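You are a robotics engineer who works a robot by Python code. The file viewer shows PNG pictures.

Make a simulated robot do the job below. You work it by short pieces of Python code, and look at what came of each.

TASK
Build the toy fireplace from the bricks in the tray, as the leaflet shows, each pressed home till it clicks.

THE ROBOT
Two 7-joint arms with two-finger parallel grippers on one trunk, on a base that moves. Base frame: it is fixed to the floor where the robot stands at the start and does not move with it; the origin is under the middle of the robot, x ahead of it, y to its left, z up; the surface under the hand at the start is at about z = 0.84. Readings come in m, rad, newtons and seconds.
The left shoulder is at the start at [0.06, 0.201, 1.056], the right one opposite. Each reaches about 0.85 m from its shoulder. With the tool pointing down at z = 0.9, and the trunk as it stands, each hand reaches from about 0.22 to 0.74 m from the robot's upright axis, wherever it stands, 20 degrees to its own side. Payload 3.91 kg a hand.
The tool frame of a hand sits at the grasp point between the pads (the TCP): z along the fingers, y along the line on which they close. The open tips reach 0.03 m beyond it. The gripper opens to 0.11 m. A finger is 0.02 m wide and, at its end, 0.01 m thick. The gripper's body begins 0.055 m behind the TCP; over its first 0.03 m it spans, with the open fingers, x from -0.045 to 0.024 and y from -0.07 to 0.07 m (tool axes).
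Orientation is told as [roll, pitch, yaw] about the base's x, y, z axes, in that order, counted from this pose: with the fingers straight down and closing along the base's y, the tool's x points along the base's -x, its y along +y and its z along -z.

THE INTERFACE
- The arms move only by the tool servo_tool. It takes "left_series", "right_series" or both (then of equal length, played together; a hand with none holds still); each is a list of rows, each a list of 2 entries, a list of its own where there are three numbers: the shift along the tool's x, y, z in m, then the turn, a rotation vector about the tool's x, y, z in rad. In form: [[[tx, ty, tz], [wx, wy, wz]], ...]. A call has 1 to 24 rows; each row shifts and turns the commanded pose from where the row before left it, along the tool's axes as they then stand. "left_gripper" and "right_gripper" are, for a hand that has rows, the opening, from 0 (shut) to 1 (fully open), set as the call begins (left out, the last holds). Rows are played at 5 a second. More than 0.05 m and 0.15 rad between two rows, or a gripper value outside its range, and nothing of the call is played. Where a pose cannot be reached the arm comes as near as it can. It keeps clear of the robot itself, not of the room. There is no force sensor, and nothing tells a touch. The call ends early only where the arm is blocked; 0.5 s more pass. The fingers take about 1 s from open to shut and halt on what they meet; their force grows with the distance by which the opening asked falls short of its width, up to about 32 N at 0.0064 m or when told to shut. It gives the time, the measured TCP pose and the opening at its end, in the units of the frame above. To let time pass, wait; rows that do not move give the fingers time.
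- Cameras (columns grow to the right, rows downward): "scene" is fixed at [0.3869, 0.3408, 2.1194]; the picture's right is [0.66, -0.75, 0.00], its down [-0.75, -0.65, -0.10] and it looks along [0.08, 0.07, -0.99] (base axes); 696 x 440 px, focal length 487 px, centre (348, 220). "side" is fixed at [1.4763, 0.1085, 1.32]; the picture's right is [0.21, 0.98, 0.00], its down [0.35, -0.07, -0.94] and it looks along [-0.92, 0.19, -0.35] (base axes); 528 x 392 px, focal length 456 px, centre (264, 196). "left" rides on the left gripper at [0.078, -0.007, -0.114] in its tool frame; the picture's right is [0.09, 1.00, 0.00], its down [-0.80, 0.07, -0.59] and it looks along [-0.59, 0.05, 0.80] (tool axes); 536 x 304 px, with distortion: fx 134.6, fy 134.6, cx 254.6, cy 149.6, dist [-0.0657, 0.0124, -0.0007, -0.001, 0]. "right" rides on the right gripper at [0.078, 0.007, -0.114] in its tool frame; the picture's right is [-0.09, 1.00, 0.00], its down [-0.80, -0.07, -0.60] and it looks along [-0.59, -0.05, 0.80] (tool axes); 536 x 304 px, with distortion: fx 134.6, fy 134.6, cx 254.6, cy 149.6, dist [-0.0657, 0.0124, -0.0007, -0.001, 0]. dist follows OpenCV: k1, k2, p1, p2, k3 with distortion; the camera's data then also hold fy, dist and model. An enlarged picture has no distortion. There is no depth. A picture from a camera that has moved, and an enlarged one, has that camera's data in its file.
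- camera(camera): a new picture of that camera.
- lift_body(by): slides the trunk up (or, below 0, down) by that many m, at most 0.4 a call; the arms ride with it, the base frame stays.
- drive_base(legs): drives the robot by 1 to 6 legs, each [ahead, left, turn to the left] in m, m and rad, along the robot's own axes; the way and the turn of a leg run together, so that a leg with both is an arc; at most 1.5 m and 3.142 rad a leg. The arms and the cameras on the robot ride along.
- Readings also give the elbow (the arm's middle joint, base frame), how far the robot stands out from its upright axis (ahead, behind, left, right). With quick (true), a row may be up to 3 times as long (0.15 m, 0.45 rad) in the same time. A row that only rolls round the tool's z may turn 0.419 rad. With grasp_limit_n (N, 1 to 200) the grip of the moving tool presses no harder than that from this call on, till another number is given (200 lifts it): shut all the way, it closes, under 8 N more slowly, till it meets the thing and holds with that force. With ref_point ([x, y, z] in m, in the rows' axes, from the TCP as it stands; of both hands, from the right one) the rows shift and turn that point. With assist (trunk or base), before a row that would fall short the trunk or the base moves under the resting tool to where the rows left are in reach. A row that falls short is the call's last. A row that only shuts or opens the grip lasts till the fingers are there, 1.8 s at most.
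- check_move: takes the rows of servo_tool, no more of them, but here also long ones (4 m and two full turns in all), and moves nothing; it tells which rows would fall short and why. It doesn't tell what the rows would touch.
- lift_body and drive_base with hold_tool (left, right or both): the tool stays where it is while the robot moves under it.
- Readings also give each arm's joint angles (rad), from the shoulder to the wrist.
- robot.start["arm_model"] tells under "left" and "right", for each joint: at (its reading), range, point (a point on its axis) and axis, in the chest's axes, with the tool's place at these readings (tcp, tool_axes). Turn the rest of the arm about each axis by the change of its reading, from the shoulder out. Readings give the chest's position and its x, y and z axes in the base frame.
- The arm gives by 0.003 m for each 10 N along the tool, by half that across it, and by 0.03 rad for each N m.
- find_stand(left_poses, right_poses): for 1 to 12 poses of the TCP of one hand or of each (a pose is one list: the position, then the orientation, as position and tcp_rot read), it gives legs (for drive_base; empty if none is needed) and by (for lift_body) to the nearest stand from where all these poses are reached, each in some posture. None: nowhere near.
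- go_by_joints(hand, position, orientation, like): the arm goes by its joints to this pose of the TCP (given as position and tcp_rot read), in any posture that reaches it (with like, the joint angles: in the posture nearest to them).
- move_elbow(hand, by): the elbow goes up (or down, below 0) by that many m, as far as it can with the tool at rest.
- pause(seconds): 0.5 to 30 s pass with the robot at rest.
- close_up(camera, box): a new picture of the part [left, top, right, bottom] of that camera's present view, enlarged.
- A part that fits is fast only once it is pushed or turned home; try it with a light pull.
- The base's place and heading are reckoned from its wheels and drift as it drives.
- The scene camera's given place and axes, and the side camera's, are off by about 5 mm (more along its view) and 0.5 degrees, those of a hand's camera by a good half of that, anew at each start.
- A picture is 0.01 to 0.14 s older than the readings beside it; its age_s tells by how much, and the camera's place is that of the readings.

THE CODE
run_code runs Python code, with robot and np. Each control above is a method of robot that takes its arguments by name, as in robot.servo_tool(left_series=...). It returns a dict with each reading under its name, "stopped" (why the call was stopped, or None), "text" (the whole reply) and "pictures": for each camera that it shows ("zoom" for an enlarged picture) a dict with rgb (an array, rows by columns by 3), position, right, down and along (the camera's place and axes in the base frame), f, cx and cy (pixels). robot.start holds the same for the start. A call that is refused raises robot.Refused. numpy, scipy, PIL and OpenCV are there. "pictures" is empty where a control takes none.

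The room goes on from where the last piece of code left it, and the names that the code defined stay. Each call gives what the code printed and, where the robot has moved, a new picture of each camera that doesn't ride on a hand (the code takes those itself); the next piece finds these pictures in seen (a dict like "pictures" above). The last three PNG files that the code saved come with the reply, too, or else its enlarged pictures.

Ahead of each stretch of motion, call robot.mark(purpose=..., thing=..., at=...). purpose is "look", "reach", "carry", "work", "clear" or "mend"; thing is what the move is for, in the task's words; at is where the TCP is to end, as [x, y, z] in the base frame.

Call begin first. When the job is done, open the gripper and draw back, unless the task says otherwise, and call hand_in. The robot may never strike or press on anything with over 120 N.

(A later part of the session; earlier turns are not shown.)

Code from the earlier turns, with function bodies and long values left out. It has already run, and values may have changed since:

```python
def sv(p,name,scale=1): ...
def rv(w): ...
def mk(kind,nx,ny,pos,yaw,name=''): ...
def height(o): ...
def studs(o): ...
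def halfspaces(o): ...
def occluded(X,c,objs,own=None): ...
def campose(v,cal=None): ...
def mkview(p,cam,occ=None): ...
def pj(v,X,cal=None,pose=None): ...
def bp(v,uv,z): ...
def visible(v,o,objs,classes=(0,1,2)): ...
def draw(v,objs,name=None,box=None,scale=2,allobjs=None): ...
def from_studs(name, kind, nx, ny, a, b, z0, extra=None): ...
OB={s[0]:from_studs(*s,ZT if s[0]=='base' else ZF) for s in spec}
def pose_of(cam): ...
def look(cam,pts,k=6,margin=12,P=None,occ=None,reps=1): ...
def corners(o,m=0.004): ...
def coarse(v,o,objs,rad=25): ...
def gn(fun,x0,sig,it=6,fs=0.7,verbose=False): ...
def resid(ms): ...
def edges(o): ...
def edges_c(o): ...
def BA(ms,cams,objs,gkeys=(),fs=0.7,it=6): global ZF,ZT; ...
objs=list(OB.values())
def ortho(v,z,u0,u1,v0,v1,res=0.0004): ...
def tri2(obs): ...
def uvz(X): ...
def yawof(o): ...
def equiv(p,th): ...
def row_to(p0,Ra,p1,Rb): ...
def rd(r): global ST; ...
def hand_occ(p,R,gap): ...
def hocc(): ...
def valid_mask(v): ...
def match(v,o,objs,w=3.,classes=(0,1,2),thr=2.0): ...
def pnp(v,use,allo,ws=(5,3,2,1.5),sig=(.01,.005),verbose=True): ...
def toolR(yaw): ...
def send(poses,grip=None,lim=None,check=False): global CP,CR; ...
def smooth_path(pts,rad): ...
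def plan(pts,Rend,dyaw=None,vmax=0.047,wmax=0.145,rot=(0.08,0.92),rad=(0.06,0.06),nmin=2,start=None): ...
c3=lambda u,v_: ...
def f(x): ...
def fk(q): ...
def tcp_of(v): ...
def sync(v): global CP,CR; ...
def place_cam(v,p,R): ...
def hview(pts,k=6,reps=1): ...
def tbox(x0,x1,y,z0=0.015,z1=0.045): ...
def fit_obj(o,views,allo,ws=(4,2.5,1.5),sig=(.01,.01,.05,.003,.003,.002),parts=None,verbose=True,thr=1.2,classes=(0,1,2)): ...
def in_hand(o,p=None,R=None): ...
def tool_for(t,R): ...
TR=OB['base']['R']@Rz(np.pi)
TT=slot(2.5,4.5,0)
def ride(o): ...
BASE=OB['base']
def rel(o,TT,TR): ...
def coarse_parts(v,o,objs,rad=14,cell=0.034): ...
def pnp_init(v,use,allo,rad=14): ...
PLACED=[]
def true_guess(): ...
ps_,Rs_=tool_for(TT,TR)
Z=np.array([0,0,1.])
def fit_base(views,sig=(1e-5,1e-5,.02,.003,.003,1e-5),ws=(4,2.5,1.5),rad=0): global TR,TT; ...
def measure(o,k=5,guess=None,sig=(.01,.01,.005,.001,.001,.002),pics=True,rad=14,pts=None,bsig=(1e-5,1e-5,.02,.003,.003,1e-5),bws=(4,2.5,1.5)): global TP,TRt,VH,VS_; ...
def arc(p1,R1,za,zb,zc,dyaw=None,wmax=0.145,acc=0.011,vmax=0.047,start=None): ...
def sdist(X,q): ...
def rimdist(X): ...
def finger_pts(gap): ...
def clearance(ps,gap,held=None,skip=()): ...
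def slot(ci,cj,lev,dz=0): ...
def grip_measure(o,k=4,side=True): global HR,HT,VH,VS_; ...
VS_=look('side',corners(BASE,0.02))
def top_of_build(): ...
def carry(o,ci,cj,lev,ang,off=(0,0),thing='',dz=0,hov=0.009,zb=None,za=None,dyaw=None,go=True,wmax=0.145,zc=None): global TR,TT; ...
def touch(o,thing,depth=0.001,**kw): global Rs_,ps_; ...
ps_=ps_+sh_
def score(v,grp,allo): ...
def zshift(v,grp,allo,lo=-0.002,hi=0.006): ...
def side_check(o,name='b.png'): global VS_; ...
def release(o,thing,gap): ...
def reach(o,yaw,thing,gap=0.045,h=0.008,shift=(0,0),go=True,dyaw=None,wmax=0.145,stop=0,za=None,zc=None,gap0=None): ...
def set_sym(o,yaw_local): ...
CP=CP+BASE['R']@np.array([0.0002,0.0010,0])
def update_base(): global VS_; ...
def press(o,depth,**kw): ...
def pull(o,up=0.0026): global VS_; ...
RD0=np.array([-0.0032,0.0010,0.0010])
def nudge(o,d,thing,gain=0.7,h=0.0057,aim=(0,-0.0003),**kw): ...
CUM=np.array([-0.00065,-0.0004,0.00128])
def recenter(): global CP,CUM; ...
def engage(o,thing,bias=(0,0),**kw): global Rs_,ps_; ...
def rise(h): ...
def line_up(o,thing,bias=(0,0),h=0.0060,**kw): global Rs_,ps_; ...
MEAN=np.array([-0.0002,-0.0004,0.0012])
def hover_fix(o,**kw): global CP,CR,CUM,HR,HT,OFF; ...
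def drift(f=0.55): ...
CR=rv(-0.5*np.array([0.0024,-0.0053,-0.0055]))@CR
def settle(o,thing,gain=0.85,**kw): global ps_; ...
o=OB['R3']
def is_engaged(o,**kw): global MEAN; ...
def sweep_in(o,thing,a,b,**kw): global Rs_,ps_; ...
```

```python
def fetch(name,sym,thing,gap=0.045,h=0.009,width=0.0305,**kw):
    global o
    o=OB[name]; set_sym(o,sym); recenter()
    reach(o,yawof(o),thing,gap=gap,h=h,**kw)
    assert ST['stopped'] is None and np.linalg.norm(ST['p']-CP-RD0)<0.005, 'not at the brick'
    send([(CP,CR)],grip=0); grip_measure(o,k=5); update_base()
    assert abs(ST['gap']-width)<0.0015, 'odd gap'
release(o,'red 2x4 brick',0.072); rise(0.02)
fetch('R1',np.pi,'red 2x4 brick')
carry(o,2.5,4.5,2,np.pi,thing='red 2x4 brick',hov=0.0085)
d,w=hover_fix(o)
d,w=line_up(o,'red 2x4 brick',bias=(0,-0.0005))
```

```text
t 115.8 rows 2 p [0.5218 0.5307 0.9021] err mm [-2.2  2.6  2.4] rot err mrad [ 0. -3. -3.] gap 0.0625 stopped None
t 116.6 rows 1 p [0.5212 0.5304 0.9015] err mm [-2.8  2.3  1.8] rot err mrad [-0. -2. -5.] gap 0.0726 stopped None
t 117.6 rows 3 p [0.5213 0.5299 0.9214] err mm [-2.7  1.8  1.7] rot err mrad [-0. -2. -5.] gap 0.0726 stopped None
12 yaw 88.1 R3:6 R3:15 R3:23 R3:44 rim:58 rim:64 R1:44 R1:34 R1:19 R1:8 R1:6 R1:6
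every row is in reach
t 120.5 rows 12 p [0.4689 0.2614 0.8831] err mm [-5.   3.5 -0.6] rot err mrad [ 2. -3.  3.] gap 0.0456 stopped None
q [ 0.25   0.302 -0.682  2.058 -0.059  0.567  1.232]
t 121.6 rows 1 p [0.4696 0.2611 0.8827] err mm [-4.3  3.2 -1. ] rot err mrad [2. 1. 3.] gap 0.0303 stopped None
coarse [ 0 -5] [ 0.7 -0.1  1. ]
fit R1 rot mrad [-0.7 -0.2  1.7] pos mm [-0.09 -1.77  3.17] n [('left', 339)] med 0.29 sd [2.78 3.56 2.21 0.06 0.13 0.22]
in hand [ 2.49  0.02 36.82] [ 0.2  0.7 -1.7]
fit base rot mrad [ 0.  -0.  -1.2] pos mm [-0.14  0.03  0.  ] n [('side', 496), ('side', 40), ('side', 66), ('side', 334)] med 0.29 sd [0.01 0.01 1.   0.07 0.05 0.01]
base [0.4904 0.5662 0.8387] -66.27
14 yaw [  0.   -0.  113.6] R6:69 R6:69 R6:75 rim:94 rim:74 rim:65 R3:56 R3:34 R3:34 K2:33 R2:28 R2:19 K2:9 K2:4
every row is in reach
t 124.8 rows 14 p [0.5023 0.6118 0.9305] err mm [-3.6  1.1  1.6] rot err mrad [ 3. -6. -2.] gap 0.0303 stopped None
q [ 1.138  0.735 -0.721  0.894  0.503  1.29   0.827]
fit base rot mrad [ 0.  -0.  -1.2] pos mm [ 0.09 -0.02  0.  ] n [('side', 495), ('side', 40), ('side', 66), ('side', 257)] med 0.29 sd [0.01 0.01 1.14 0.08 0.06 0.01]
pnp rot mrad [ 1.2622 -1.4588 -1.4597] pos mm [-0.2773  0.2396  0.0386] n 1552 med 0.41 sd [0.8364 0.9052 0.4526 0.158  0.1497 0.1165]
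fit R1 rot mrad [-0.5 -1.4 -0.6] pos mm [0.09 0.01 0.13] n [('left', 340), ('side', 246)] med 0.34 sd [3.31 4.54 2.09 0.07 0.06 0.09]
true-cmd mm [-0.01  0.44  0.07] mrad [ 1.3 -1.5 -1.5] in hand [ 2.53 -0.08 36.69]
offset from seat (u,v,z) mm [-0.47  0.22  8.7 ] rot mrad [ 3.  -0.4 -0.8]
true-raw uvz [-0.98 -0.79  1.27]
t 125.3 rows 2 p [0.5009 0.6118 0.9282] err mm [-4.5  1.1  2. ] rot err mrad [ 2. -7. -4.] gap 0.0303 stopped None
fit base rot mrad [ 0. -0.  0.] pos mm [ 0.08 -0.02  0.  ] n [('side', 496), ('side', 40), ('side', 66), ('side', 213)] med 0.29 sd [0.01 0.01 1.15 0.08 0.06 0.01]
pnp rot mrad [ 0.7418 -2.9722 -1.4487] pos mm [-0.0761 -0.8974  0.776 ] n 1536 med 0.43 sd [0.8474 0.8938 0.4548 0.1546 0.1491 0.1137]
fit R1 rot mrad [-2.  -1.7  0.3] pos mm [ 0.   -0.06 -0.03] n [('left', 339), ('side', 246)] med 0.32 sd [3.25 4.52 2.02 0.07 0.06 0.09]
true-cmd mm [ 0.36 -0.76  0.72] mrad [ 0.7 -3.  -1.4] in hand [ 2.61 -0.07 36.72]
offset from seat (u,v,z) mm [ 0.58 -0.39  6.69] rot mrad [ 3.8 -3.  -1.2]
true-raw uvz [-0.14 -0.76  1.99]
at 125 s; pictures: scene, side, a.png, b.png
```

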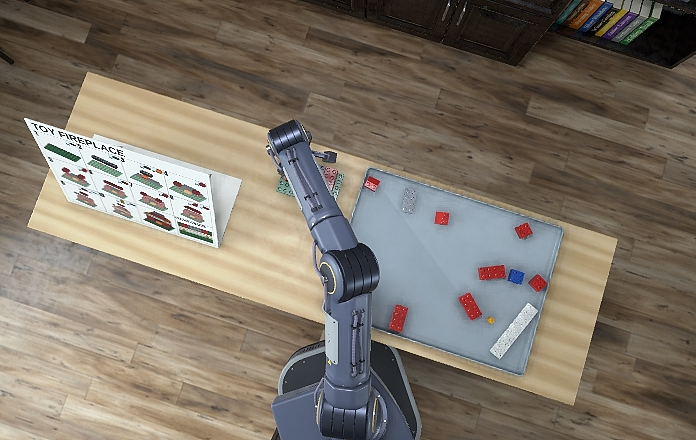

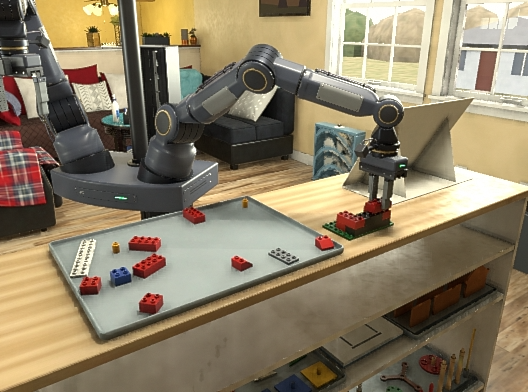

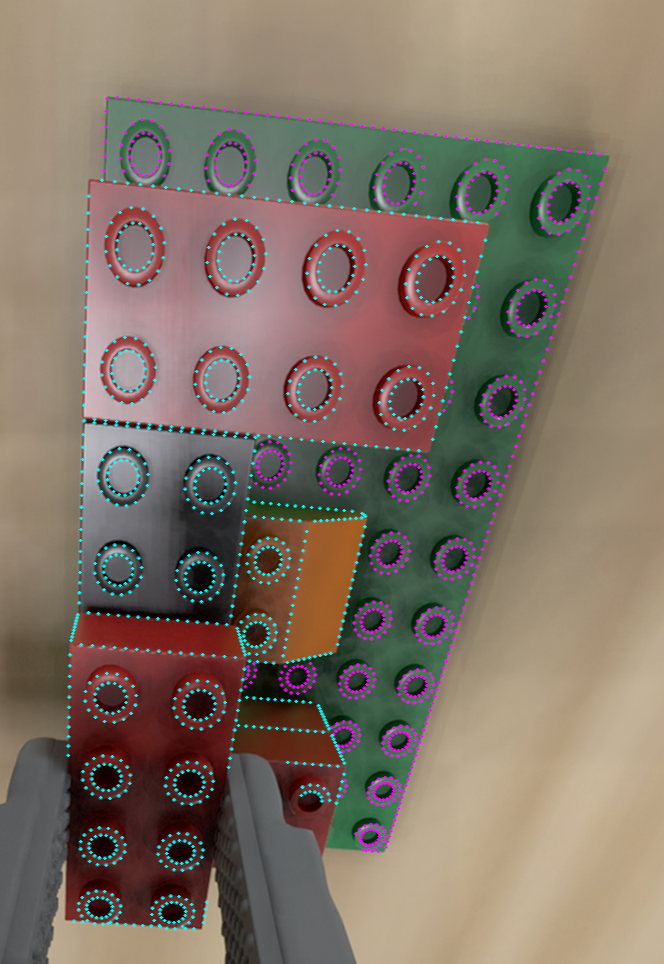

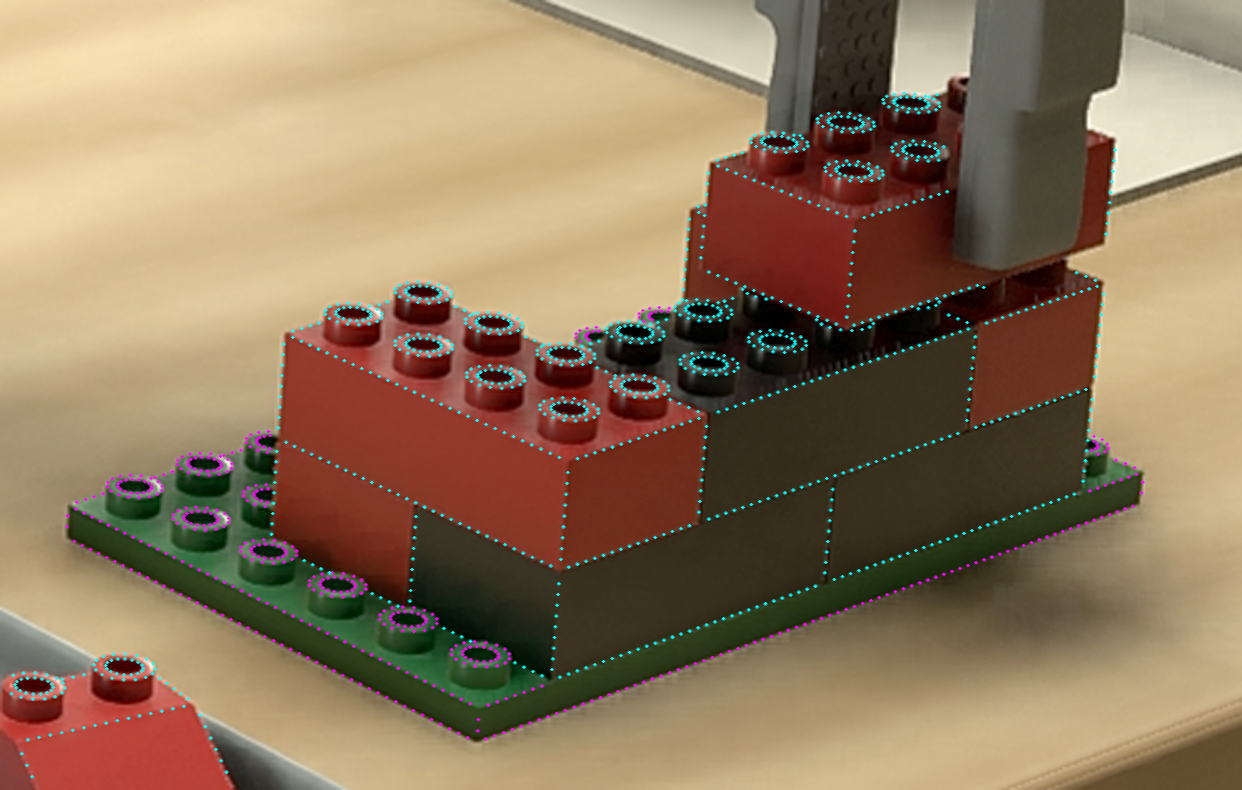

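```python
def settle(o,thing,extra=0.0004,**kw):
    global ps_
    d=BASE['R'].T@(o['t']-TT); d[2]=0; sh=-BASE['R']@(d+d/np.linalg.norm(d)*extra)
    robot.mark(purpose='work',thing=thing,at=(ps_+sh).tolist())
    ze=(CP-ps_)[2]+(TP-CP)[2]-0.0009
    send([(ps_+sh*0.4+Z*ze,Rs_),(ps_+sh+Z*ze,Rs_),(ps_+sh+Z*(ze-0.0006),Rs_),(ps_+sh+Z*0.0015,Rs_)]); ps_=ps_+sh
    return is_engaged(o,**kw)
def seat(o,thing,a,b,depth,up=0.003):
    ok=sweep_in(o,thing,a,b)
    for i in range(2):
        if ok or np.linalg.norm((o['t']-TT)[:2])>0.003: break
        ok=settle(o,thing)
    if ok and press(o,depth):
        h=pull(o,up); print('holds',h); return h
    return False
seat(o,'red 2x4 brick',(0.0002,-0.0005),(-0.0003,0.0003),0.0125)
```

```text
t 126.5 rows 5 p [0.5019 0.611  0.9249] err mm [-4.4 -0.   3.1] rot err mrad [ 5. -1. -3.] gap 0.0303 stopped None
fit base rot mrad [ 0.  -0.  -4.8] pos mm [-0.45  1.12  0.  ] n [('side', 493), ('side', 40), ('side', 66), ('side', 205)] med 0.28 sd [0.01 0.01 1.15 0.08 0.06 0.01]
pnp rot mrad [ 2.6796 -2.2028 -0.9808] pos mm [-0.9787  1.6333  0.629 ] n 1536 med 0.42 sd [0.8475 0.9026 0.45   0.1513 0.1473 0.118 ]
fit R1 rot mrad [ 2.3  1.5 -0.2] pos mm [-0.11  0.21 -0.39] n [('left', 340), ('side', 246)] med 0.34 sd [3.24 4.54 2.08 0.08 0.06 0.09]
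true-cmd mm [-0.11  0.13  2.61] mrad [ 5.8  0.5 -2.2] in hand [ 2.35 -0.05 37.12]
offset from seat (u,v,z) mm [0.13 0.11 3.71] rot mrad [1.5 8.2 2.4]
true-raw uvz [-0.3  -0.81  4.6 ]
engaged True
t 127.5 rows 4 p [0.5023 0.6129 0.9214] err mm [-4.   1.9 13.6] rot err mrad [ 8. -4. -3.] gap 0.0303 stopped None
drop mm 3.5
fit base rot mrad [ 0.  -0.  -0.6] pos mm [0.07 0.04 0.  ] n [('side', 492), ('side', 40), ('side', 66), ('side', 188)] med 0.26 sd [0.01 0.01 1.13 0.08 0.06 0.01]
pnp rot mrad [-0.9573 -2.3426 -1.7617] pos mm [-1.5957  0.3629  0.4233] n 1529 med 0.41 sd [0.7983 0.8498 0.4321 0.1414 0.1361 0.1053]
fit R1 rot mrad [-1.3  0.9 -0.9] pos mm [-0.03  0.05  0.05] n [('left', 341), ('side', 239)] med 0.32 sd [3.28 4.52 2.04 0.07 0.06 0.09]
true-cmd mm [-0.26  0.38 12.64] mrad [ 5.6 -2.5 -3. ] in hand [ 2.56 -0.05 36.67]
offset from seat (u,v,z) mm [0.1  0.08 0.19] rot mrad [3.2 3.3 1.4]
home True
t 129.2 rows 3 p [0.5018 0.6133 0.9237] err mm [-4.5  2.3  0.4] rot err mrad [ 6.  0. -3.] gap 0.0303 stopped None
side view: build rose mm (np.float64(1.6), np.float64(-0.2), 2.88)
holds True
at 129 s; pictures: scene, side, a.png, b.png, c.png
```

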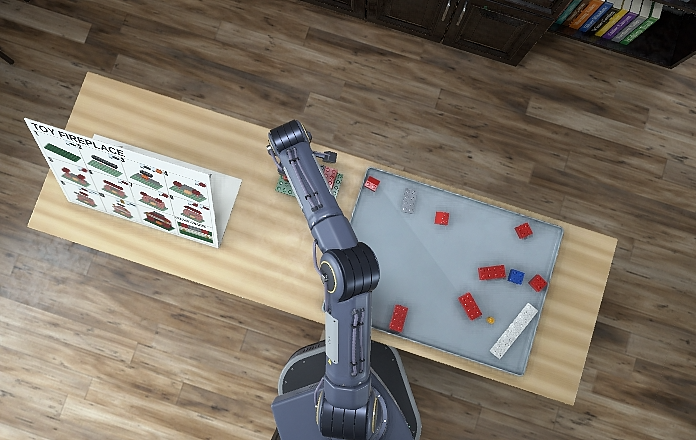

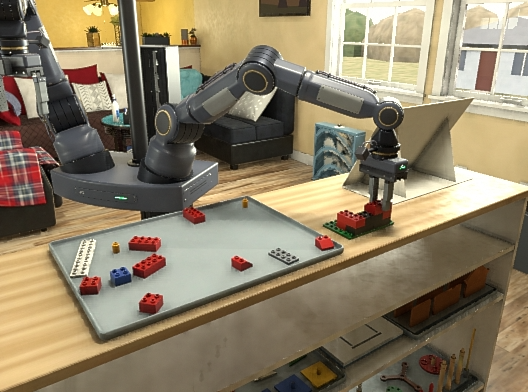

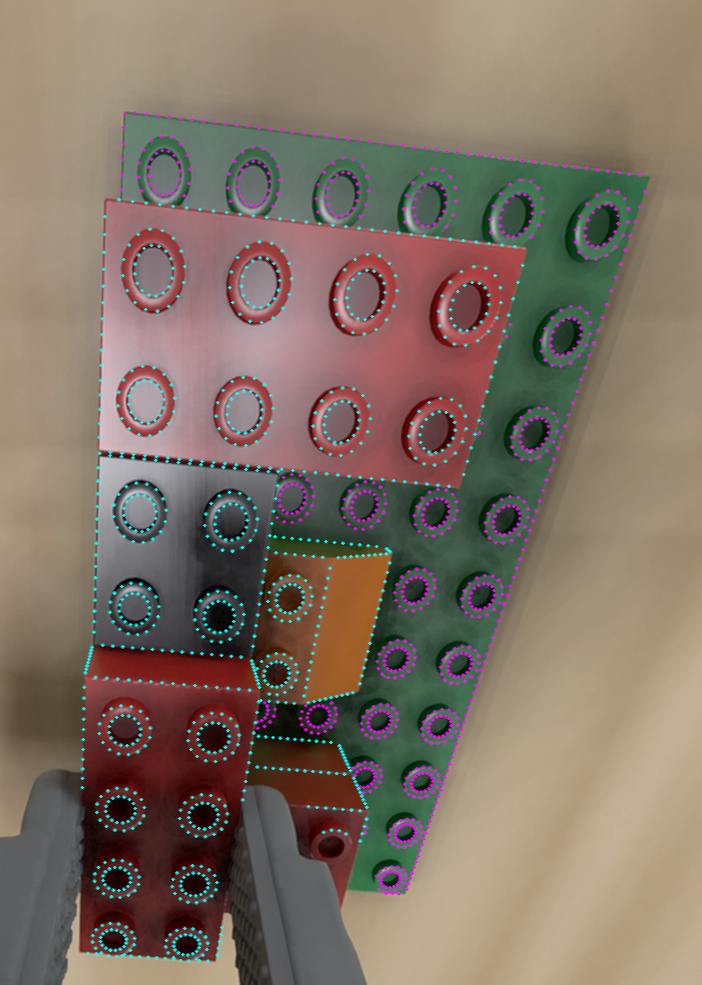

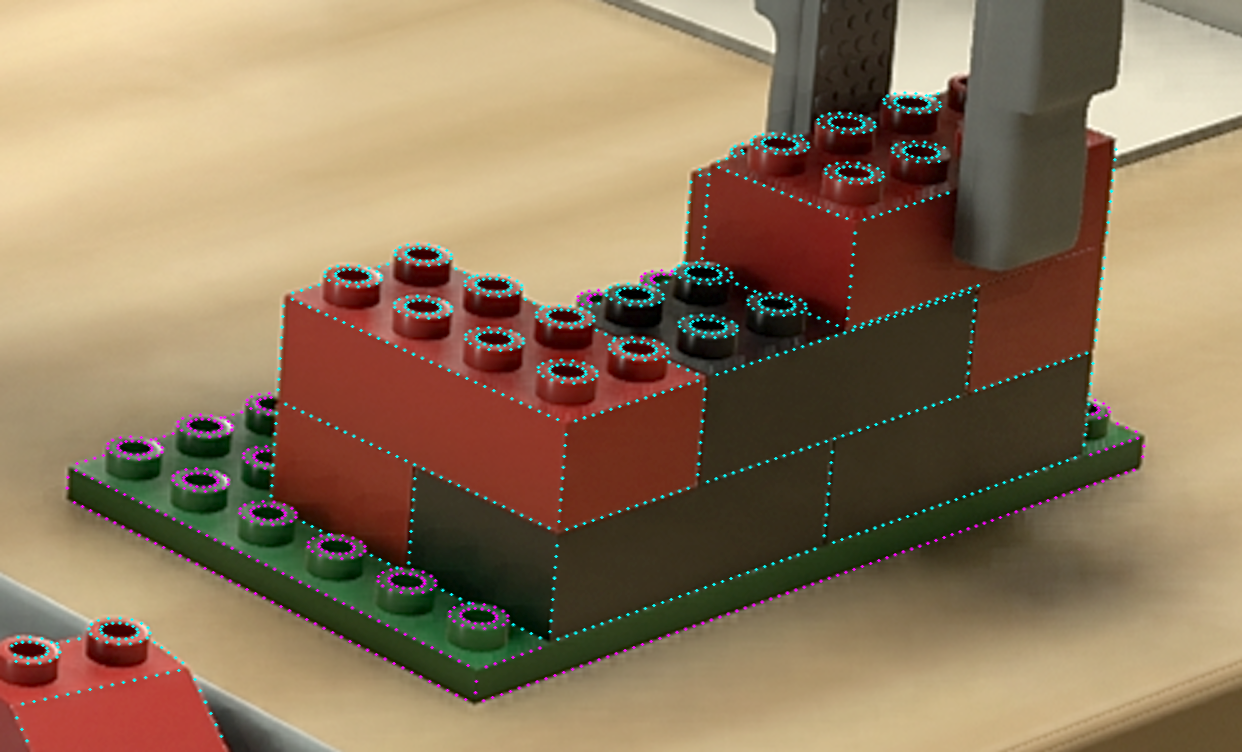

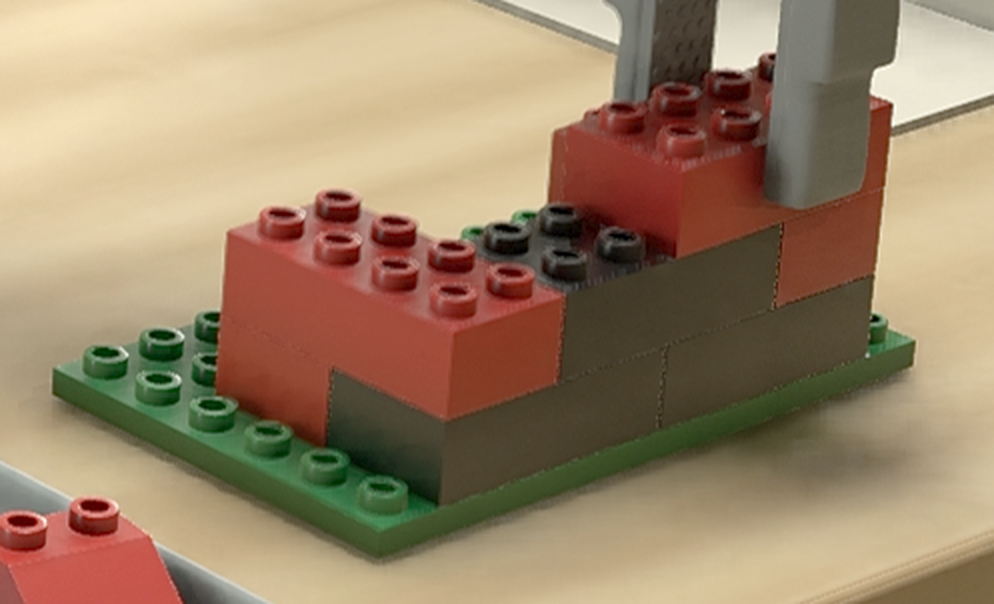

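```python
release(o,'red 2x4 brick',0.044)
fetch('R4',np.pi,'red 2x4 brick',h=0.0095)
carry(o,6.5,4.5,2,np.pi,off=(0.0045,0),thing='red 2x4 brick',hov=0.009)
d,w=hover_fix(o)
d,w=line_up(o,'red 2x4 brick',bias=(0.0003,-0.0009))
```

```text
t 129.9 rows 2 p [0.502  0.6137 0.9227] err mm [-4.3  2.7  3. ] rot err mrad [ 5. -2. -3.] gap 0.0303 stopped None
t 130.7 rows 1 p [0.5019 0.614  0.9198] err mm [-4.4  3.   0.1] rot err mrad [ 4. -0. -3.] gap 0.0443 stopped None
20 yaw 137.9 R2:5 R1:7 R1:16 R1:23 R1:43 R3:48 S1:66 S1:66 S1:76 GP:79 S2:70 S2:67 S2:71 R4:67 R4:54 R4:35 R4:18 R4:8 R4:6 R4:6
every row is in reach
t 135.0 rows 20 p [0.618  0.0564 0.8845] err mm [-4.4  3.   0.3] rot err mrad [-3. -0.  0.] gap 0.0443 stopped None
q [-0.227  0.831 -0.85   1.517  0.351  0.881  2.346]
t 136.6 rows 1 p [0.6201 0.0568 0.8849] err mm [-2.3  3.4  0.7] rot err mrad [ 2. -5.  1.] gap 0.0303 stopped None
coarse [ 0 -6] [ 0.9 -0.1  1.2]
fit R4 rot mrad [-0.2  0.5 -4. ] pos mm [ 0.65 -0.56  1.86] n [('left', 332)] med 0.38 sd [3.31 3.29 2.24 0.13 0.1  0.25]
in hand [ 1.7  -0.04 38.83] [-0.5 -0.2  4. ]
fit base rot mrad [ 0.  -0.   1.6] pos mm [-0.07 -0.    0.  ] n [('side', 493), ('side', 40), ('side', 66), ('side', 188)] med 0.28 sd [0.01 0.01 1.02 0.07 0.06 0.01]
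base [0.4902 0.5678 0.8387] -66.56
18 yaw [ -0.    0.  113.7] B:9 B:9 B:22 B:50 B:86 S2:83 S2:72 S2:68 S2:71 GP:80 S1:70 S1:67 R3:47 R1:42 R1:20 R1:7 R1:4 R1:4
every row is in reach
t 140.6 rows 18 p [0.5302 0.5514 0.9317] err mm [-3.2  2.9  0.3] rot err mrad [ 3. -2.  6.] gap 0.0303 stopped None
q [ 0.935  0.66  -0.763  1.075  0.445  1.199  0.93 ]
fit base rot mrad [ 0.  -0.  -0.2] pos mm [-0.01 -0.07  0.  ] n [('side', 468), ('side', 40), ('side', 66), ('side', 84)] med 0.33 sd [0.01 0.01 1.16 0.08 0.07 0.01]
pnp rot mrad [1.2111 0.4496 7.9824] pos mm [ 1.7566  1.4885 -1.2024] n 850 med 0.36 sd [1.8303 1.3633 0.937  0.2637 0.3652 0.2131]
fit R4 rot mrad [1.3 2.8 0.9] pos mm [ 0.02 -0.12  0.16] n [('left', 337), ('side', 245)] med 0.32 sd [3.43 4.58 2.1  0.08 0.07 0.09]
true-cmd mm [ 1.14  1.32 -1.1 ] mrad [1.2 0.4 8. ] in hand [ 1.8   0.01 38.67]
offset from seat (u,v,z) mm [3.73 1.59 8.06] rot mrad [-2.   3.7  9. ]
true-raw uvz [-1.2   0.69  0.1 ]
t 141.2 rows 3 p [0.5263 0.5521 0.9291] err mm [-4.7 -0.8  0.9] rot err mrad [ 3.  4. -1.] gap 0.0303 stopped None
fit base rot mrad [ 0.  -0.   0.2] pos mm [-0.01 -0.    0.  ] n [('side', 468), ('side', 40), ('side', 66), ('side', 56)] med 0.33 sd [0.01 0.01 1.16 0.08 0.07 0.01]
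pnp rot mrad [2.7614 4.6778 0.3929] pos mm [-0.2077 -0.9096 -0.7563] n 891 med 0.34 sd [1.618  1.2809 0.8766 0.2475 0.3123 0.1848]
fit R4 rot mrad [-0.5  1.9  0.5] pos mm [-0.02 -0.01 -0.05] n [('left', 335), ('side', 245)] med 0.32 sd [3.34 4.56 2.04 0.07 0.06 0.09]
true-cmd mm [-0.76 -0.61 -0.38] mrad [2.8 4.7 0.4] in hand [ 1.81  0.05 38.72]
offset from seat (u,v,z) mm [-0.17 -1.47  5.56] rot mrad [-5.1  4.7  0.6]
true-raw uvz [-0.93 -0.25 -0.28]
at 141 s; pictures: scene, side, a.png, b.png
```

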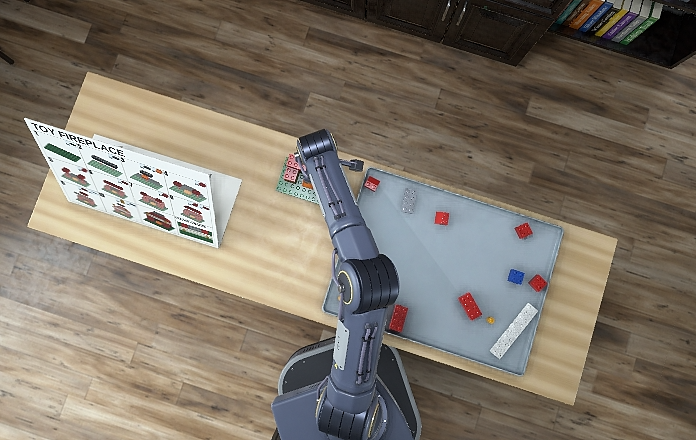

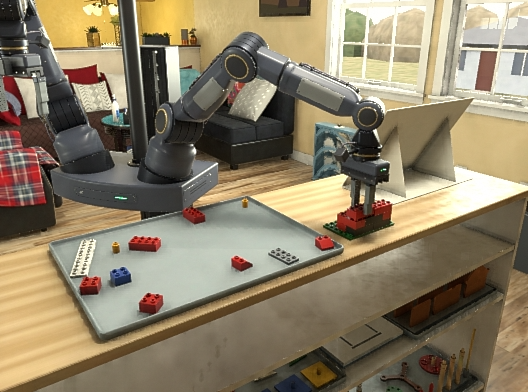

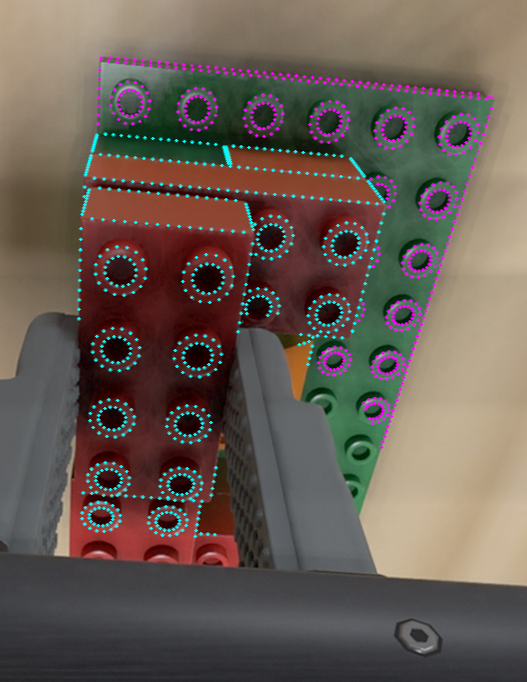

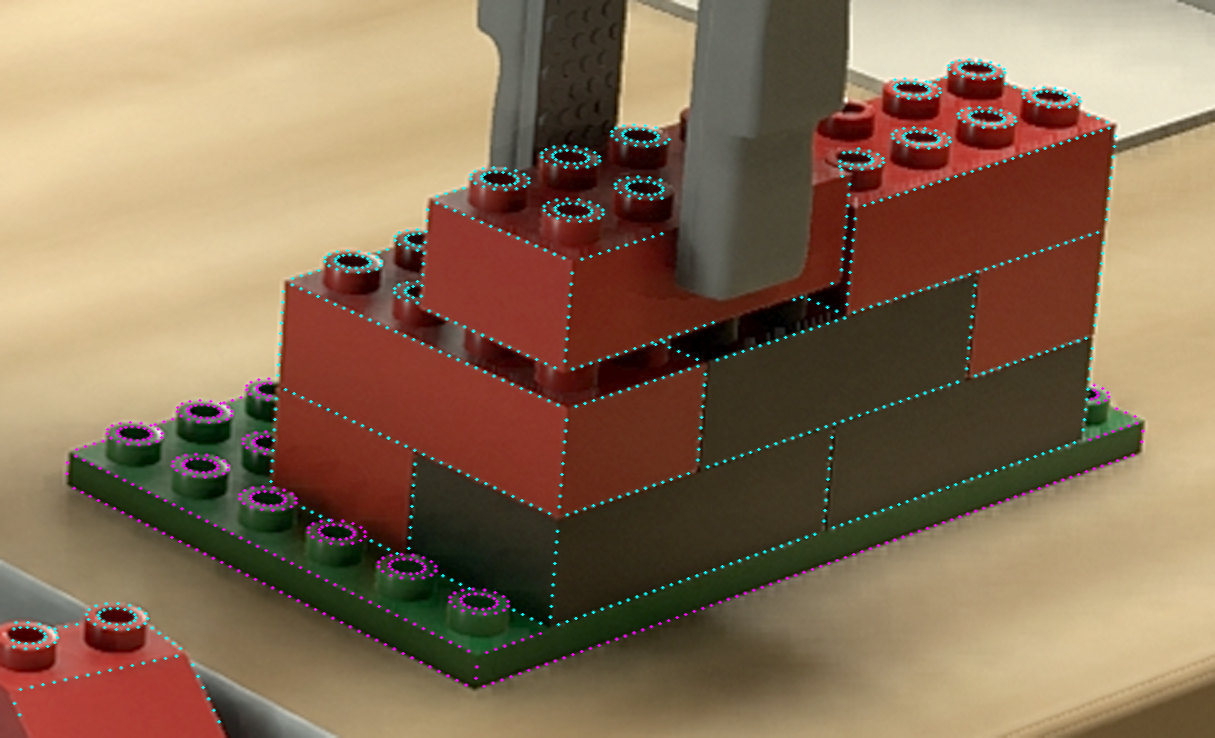

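```python
seat(o,'red 2x4 brick',(-0.0005,-0.0011),(-0.0006,0.0004),0.013)
```

```text
t 142.4 rows 5 p [0.5278 0.5545 0.9275] err mm [-3.7  1.   3.7] rot err mrad [-3. -1. -2.] gap 0.0303 stopped None
fit base rot mrad [ 0.  -0.  -0.6] pos mm [0.18 1.05 0.  ] n [('side', 470), ('side', 40), ('side', 66), ('side', 55)] med 0.31 sd [0.01 0.01 1.16 0.08 0.07 0.01]
pnp rot mrad [-0.4861  2.4392  1.7744] pos mm [ 0.456  -0.7181 -0.2185] n 886 med 0.32 sd [1.6213 1.2759 0.8547 0.242  0.3095 0.1895]
fit R4 rot mrad [0.6 0.9 0.4] pos mm [-0.05  0.09 -0.06] n [('left', 334), ('side', 246)] med 0.35 sd [3.38 4.59 2.06 0.07 0.06 0.09]
true-cmd mm [0.26 0.33 2.31] mrad [-3.9  2.1  1.4] in hand [ 1.7   0.07 38.78]
offset from seat (u,v,z) mm [0.07 0.06 3.75] rot mrad [-4.1 -1.8  2.5]
true-raw uvz [-1.13  0.11  2.02]
engaged True
t 143.4 rows 4 p [0.5281 0.5562 0.9245] err mm [-3.4  2.7 15.2] rot err mrad [ 2. -6. -3.] gap 0.0303 stopped None
drop mm 3.0
fit base rot mrad [ 0.   0.  -0.2] pos mm [ 0.11 -0.01  0.  ] n [('side', 469), ('side', 40), ('side', 66), ('side', 47)] med 0.31 sd [0.01 0.01 1.15 0.08 0.07 0.01]
pnp rot mrad [-1.9292  0.7977  2.5552] pos mm [-0.1489 -2.2748 -0.5787] n 839 med 0.33 sd [1.7315 1.3037 0.8821 0.2416 0.3307 0.1929]
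fit R4 rot mrad [-0.2  2.5  0.6] pos mm [-0.1   0.07 -0.14] n [('left', 336), ('side', 245)] med 0.3 sd [3.25 4.56 2.05 0.08 0.06 0.09]
true-cmd mm [ 0.08  0.28 13.28] mrad [-0.7 -5.1  1.2] in hand [ 1.69  0.14 38.86]
offset from seat (u,v,z) mm [-0.02  0.03  0.15] rot mrad [ 2.  -1.9  2.7]
home True
t 144.4 rows 3 p [0.5272 0.5555 0.9277] err mm [-4.3  2.   2.4] rot err mrad [-4. -1. -2.] gap 0.0303 stopped None
side view: build rose mm (np.float64(4.4), np.float64(-0.2), 2.78)
holds True
at 144 s; pictures: scene, side, a.png, b.png, c.png
```

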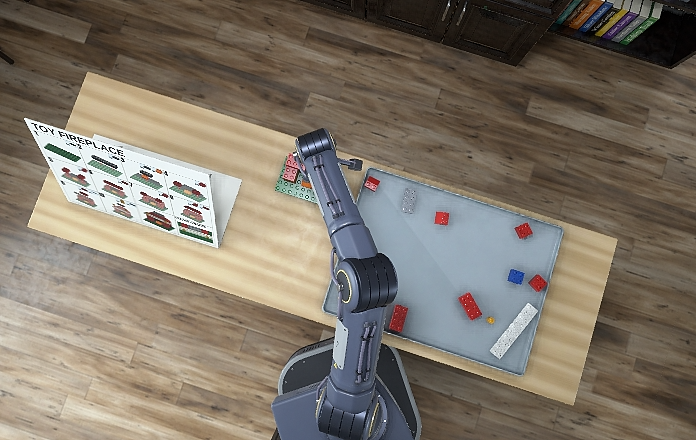

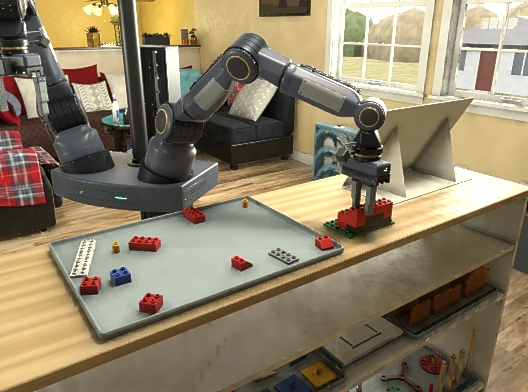

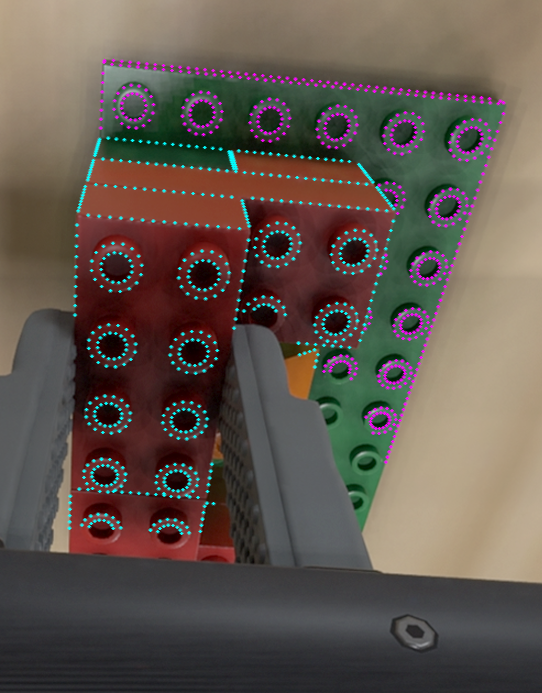

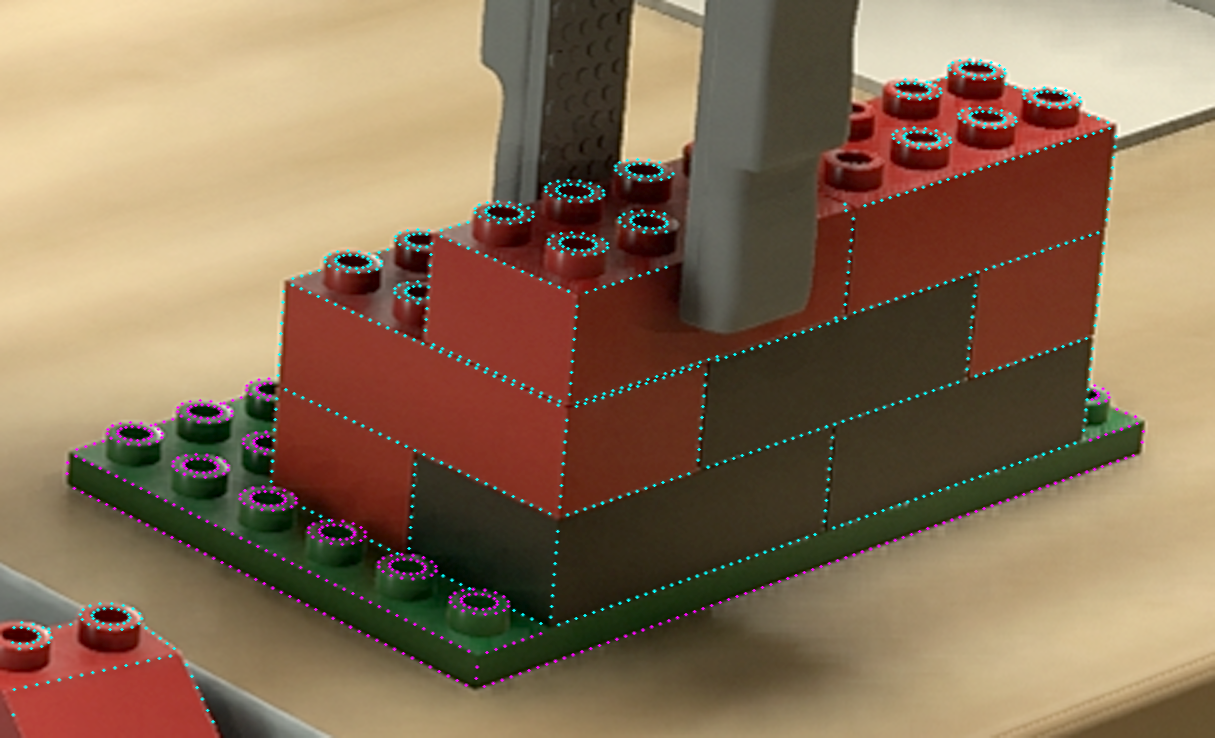

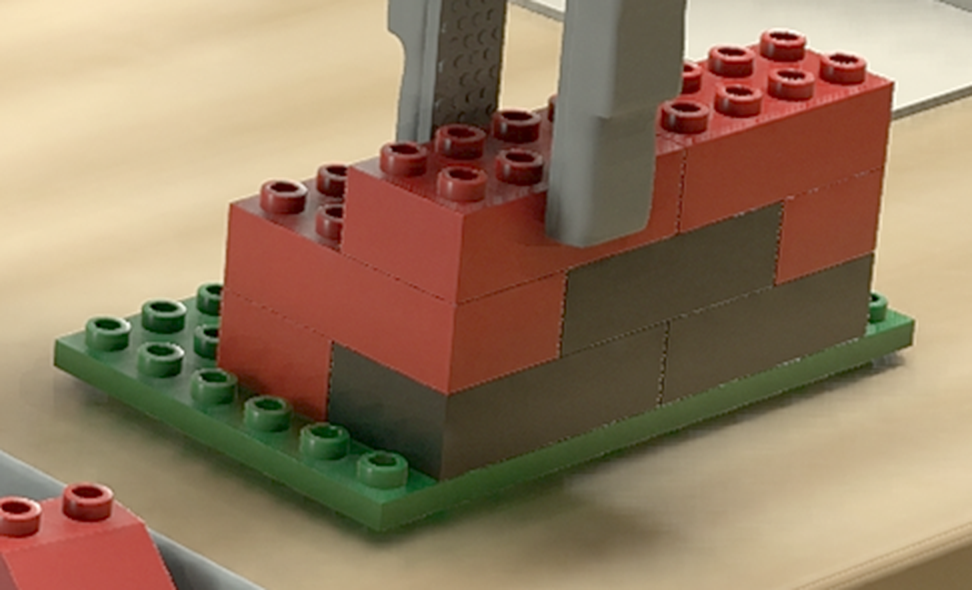

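```python
def pull(o,up=0.0026):
    global VS_,ROSE
    send([(ps_+Z*(CP-ps_)[2]*0.4,Rs_),(ps_+Z*0.0005,Rs_),(ps_+Z*up,Rs_)])
    o['t']=TT.copy(); o['R']=TR.copy(); p,R=true_guess()
    VS_=look('side',np.vstack([corners(BASE),corners(o,0.01)]+[corners(q) for q in PLACED]),occ=hand_occ(p,R,ST['gap']))
    a=zshift(VS_,[BASE]+PLACED,objs); print('side view: build rose mm',a); ROSE=a[0]*1e-3
    sv((255*(VS_['rgb']/255.)**0.6).astype(np.uint8),'c.png',2)
    return a[0]>0.9
def release(o,thing,gap):
    robot.mark(purpose='clear',thing=thing,at=(ps_+Z*0.03).tolist())
    dz=max(ROSE,0.002)+0.001
    send([(CP-Z*dz*0.7,Rs_),(CP-Z*dz,Rs_)])
    send([(CP,CR)],grip=gap)
    o['t']=TT.copy(); o['R']=TR.copy(); PLACED.append(o)
ROSE=0.0044
release(o,'red 2x4 brick',0.044)
fetch('Q2',np.pi/2,'red 2x2 brick',h=0.009)
carry(o,1.5,2.5,2,np.pi/2,off=(0,-0.0045),thing='red 2x2 brick',hov=0.009)
d,w=hover_fix(o)
d,w=line_up(o,'red 2x2 brick',bias=(0.0006,-0.0005))
```

```text
t 145.0 rows 2 p [0.5292 0.5547 0.9236] err mm [-2.3  1.2  3.7] rot err mrad [-2. -3. -3.] gap 0.0303 stopped None
t 145.9 rows 1 p [0.5284 0.5547 0.9226] err mm [-3.1  1.2  2.7] rot err mrad [-2. -3. -3.] gap 0.0445 stopped None
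19 yaw 65.8 R4:6 R4:9 R4:19 R4:25 R4:51 S1:66 S1:71 rim:78 S2:71 S2:66 S2:66 S2:74 Q2:71 Q2:55 Q2:36 Q2:18 Q2:8 Q2:6 Q2:6
every row is in reach
t 150.1 rows 19 p [0.7579 0.0605 0.885 ] err mm [-3.1  0.9  1.3] rot err mrad [3. 1. 0.] gap 0.0445 stopped None
q [ 0.162  1.086 -0.583  0.723  0.197  1.26   1.211]
t 151.3 rows 1 p [0.7572 0.0596 0.8844] err mm [-3.8 -0.   0.7] rot err mrad [-1.  0. -1.] gap 0.0302 stopped None
coarse [-1  8] [-1.4 -0.1 -1.2]
fit Q2 rot mrad [-0.2 -0.2  1.7] pos mm [ 0.1   0.2  -0.59] n [('left', 187)] med 0.34 sd [3.53 3.73 5.43 0.12 0.24 0.42]
in hand [-1.63 -0.07 38.42] [ 0.2  0.1 -1.7]
fit base rot mrad [ 0.  -0.   1.7] pos mm [-0.31 -0.2   0.  ] n [('side', 471), ('side', 40), ('side', 66), ('side', 40)] med 0.3 sd [0.01 0.01 1.04 0.07 0.06 0.01]
base [0.491  0.5679 0.8387] -66.51
21 yaw [ 0.  -0.  23.4] rim:12 rim:14 rim:29 rim:53 rim:71 rim:80 S2:71 S2:67 S2:67 S2:71 GP:80 S1:67 S1:67 R4:35 R4:28 R4:27 R1:23 R1:16 R1:6 R1:4 R1:4
every row is in reach
t 156.0 rows 21 p [0.4652 0.6111 0.9312] err mm [-1.1  1.5  0.2] rot err mrad [-3.  1. -0.] gap 0.0302 stopped None
q [ 1.257  0.625 -0.49   1.019  0.316  1.21  -0.738]
fit base rot mrad [ 0.  -0.  -0.1] pos mm [-0.07  0.    0.  ] n [('side', 465), ('side', 40), ('side', 66), ('side', 40)] med 0.31 sd [0.01 0.01 1.05 0.07 0.06 0.01]
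pnp rot mrad [-1.9861  1.9183  1.1588] pos mm [ 3.3045  1.879  -0.2254] n 1900 med 0.29 sd [1.0283 1.3521 0.6336 0.2541 0.2351 0.1331]
fit Q2 rot mrad [-0.   2.3 -0.1] pos mm [ 0.07  0.05 -0.11] n [('left', 187), ('side', 99)] med 0.28 sd [6.2  5.48 3.7  0.1  0.1  0.1 ]
true-cmd mm [ 3.04  1.74 -0.44] mrad [-2.   1.9  1.2] in hand [-1.69 -0.04 38.53]
offset from seat (u,v,z) mm [-0.33 -0.99  8.45] rot mrad [-4.7 -0.2  1.1]
true-raw uvz [-1.18  3.1   0.76]
t 156.4 rows 2 p [0.4664 0.6119 0.9306] err mm [-4.5  0.6  2.5] rot err mrad [-2.  2. -0.] gap 0.0302 stopped None
fit base rot mrad [ 0. -0.  0.] pos mm [-0. -0.  0.] n [('side', 469), ('side', 40), ('side', 66), ('side', 40)] med 0.31 sd [0.01 0.01 1.05 0.07 0.06 0.01]
pnp rot mrad [-2.5718  3.9154 -0.1656] pos mm [-0.6328  0.0822  1.6469] n 1885 med 0.28 sd [1.0181 1.3766 0.6271 0.2581 0.2314 0.1315]
fit Q2 rot mrad [-0.8  1.8 -0.2] pos mm [-0.05 -0.05  0.07] n [('left', 184), ('side', 99)] med 0.32 sd [6.18 5.58 3.71 0.1  0.1  0.1 ]
true-cmd mm [-1.07 -0.22  1.27] mrad [-2.6  3.9 -0.2] in hand [-1.61 -0.07 38.46]
offset from seat (u,v,z) mm [ 0.15 -0.65  7.34] rot mrad [-6.6 -0.8 -0.3]
true-raw uvz [-1.4   2.03  2.04]
at 156 s; pictures: scene, side, a.png, b.png
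```

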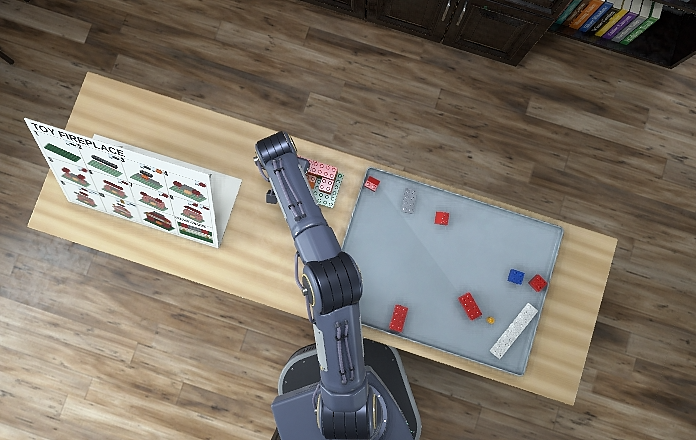

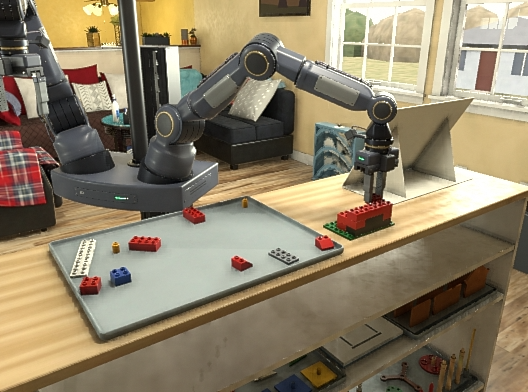

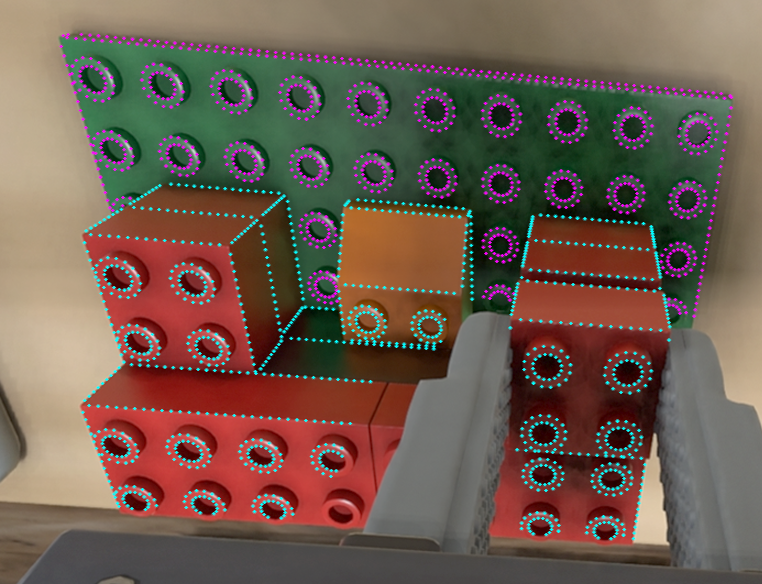

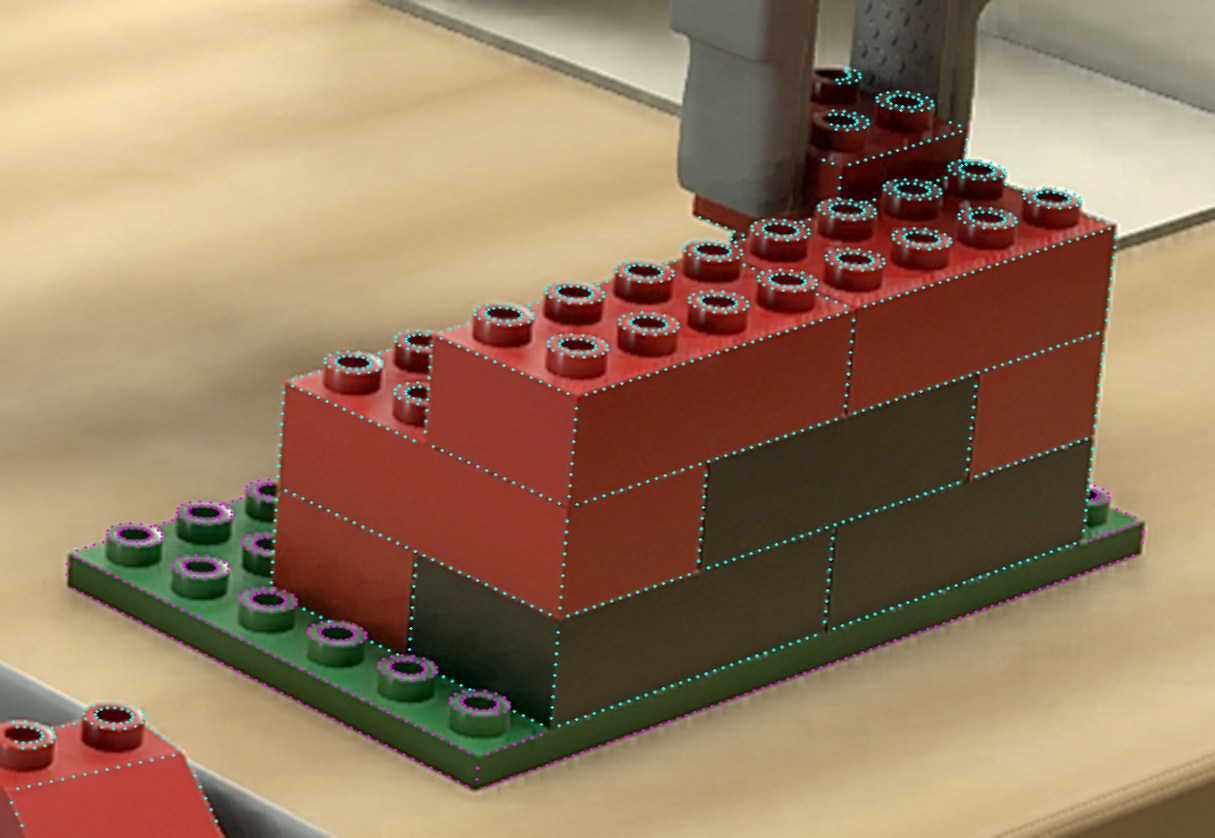

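```python
seat(o,'red 2x2 brick',(0.0002,0.0005),(-0.0007,0.0008),0.007)
```

```text
t 157.9 rows 6 p [0.4663 0.6116 0.9273] err mm [-4.3 -0.7  3.8] rot err mrad [ 3. -3. -2.] gap 0.0302 stopped None
fit base rot mrad [ 0.  -0.   0.5] pos mm [-0.39 -0.58  0.  ] n [('side', 466), ('side', 40), ('side', 66), ('side', 40)] med 0.31 sd [0.01 0.01 1.05 0.07 0.06 0.01]
pnp rot mrad [-1.1515 -0.1945  3.0873] pos mm [-0.0848 -0.2587 -0.7438] n 1859 med 0.29 sd [0.9995 1.3598 0.6266 0.2485 0.2241 0.1305]
fit Q2 rot mrad [ 1.  -0.4 -0.6] pos mm [ 0.06  0.03 -0.03] n [('left', 186), ('side', 87)] med 0.3 sd [6.29 5.5  3.81 0.1  0.11 0.11]
true-cmd mm [-1.05 -1.69  1.78] mrad [ 1.4 -0.6  1.7] in hand [-1.68 -0.06 38.49]
offset from seat (u,v,z) mm [ 0.01 -0.1   3.24] rot mrad [1.9 1.8 0.7]
true-raw uvz [-0.26  0.4   3.81]
engaged True
t 158.6 rows 3 p [0.4662 0.6118 0.9238] err mm [-4.4 -0.5  8.8] rot err mrad [ 4. -5. -2.] gap 0.0302 stopped None
drop mm 3.5
fit base rot mrad [ 0.  -0.  -0.2] pos mm [0.02 0.01 0.  ] n [('side', 469), ('side', 40), ('side', 66), ('side', 40)] med 0.31 sd [0.01 0.01 1.06 0.07 0.06 0.01]
pnp rot mrad [-1.9814  1.6611  2.7725] pos mm [ 0.2788 -0.2994 -0.221 ] n 1762 med 0.28 sd [1.0396 1.4356 0.6238 0.2602 0.2278 0.1332]
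fit Q2 rot mrad [ 0.9 -1.9  0. ] pos mm [ 0.11  0.03 -0.03] n [('left', 185), ('side', 76)] med 0.35 sd [6.57 6.25 3.91 0.12 0.11 0.12]
true-cmd mm [-0.98 -1.65  7.13] mrad [ 1.4 -0.6  1.4] in hand [-1.74 -0.09 38.49]
offset from seat (u,v,z) mm [0.02 0.   0.1 ] rot mrad [3.2 1.1 1.2]
home True
t 160.4 rows 3 p [0.4651 0.6118 0.9262] err mm [-5.5 -0.5  1.2] rot err mrad [ 5.  0. -2.] gap 0.0302 stopped None
side view: build rose mm (np.float64(2.6), np.float64(0.0), 2.87)
holds True
at 160 s; pictures: scene, side, a.png, b.png, c.png
```

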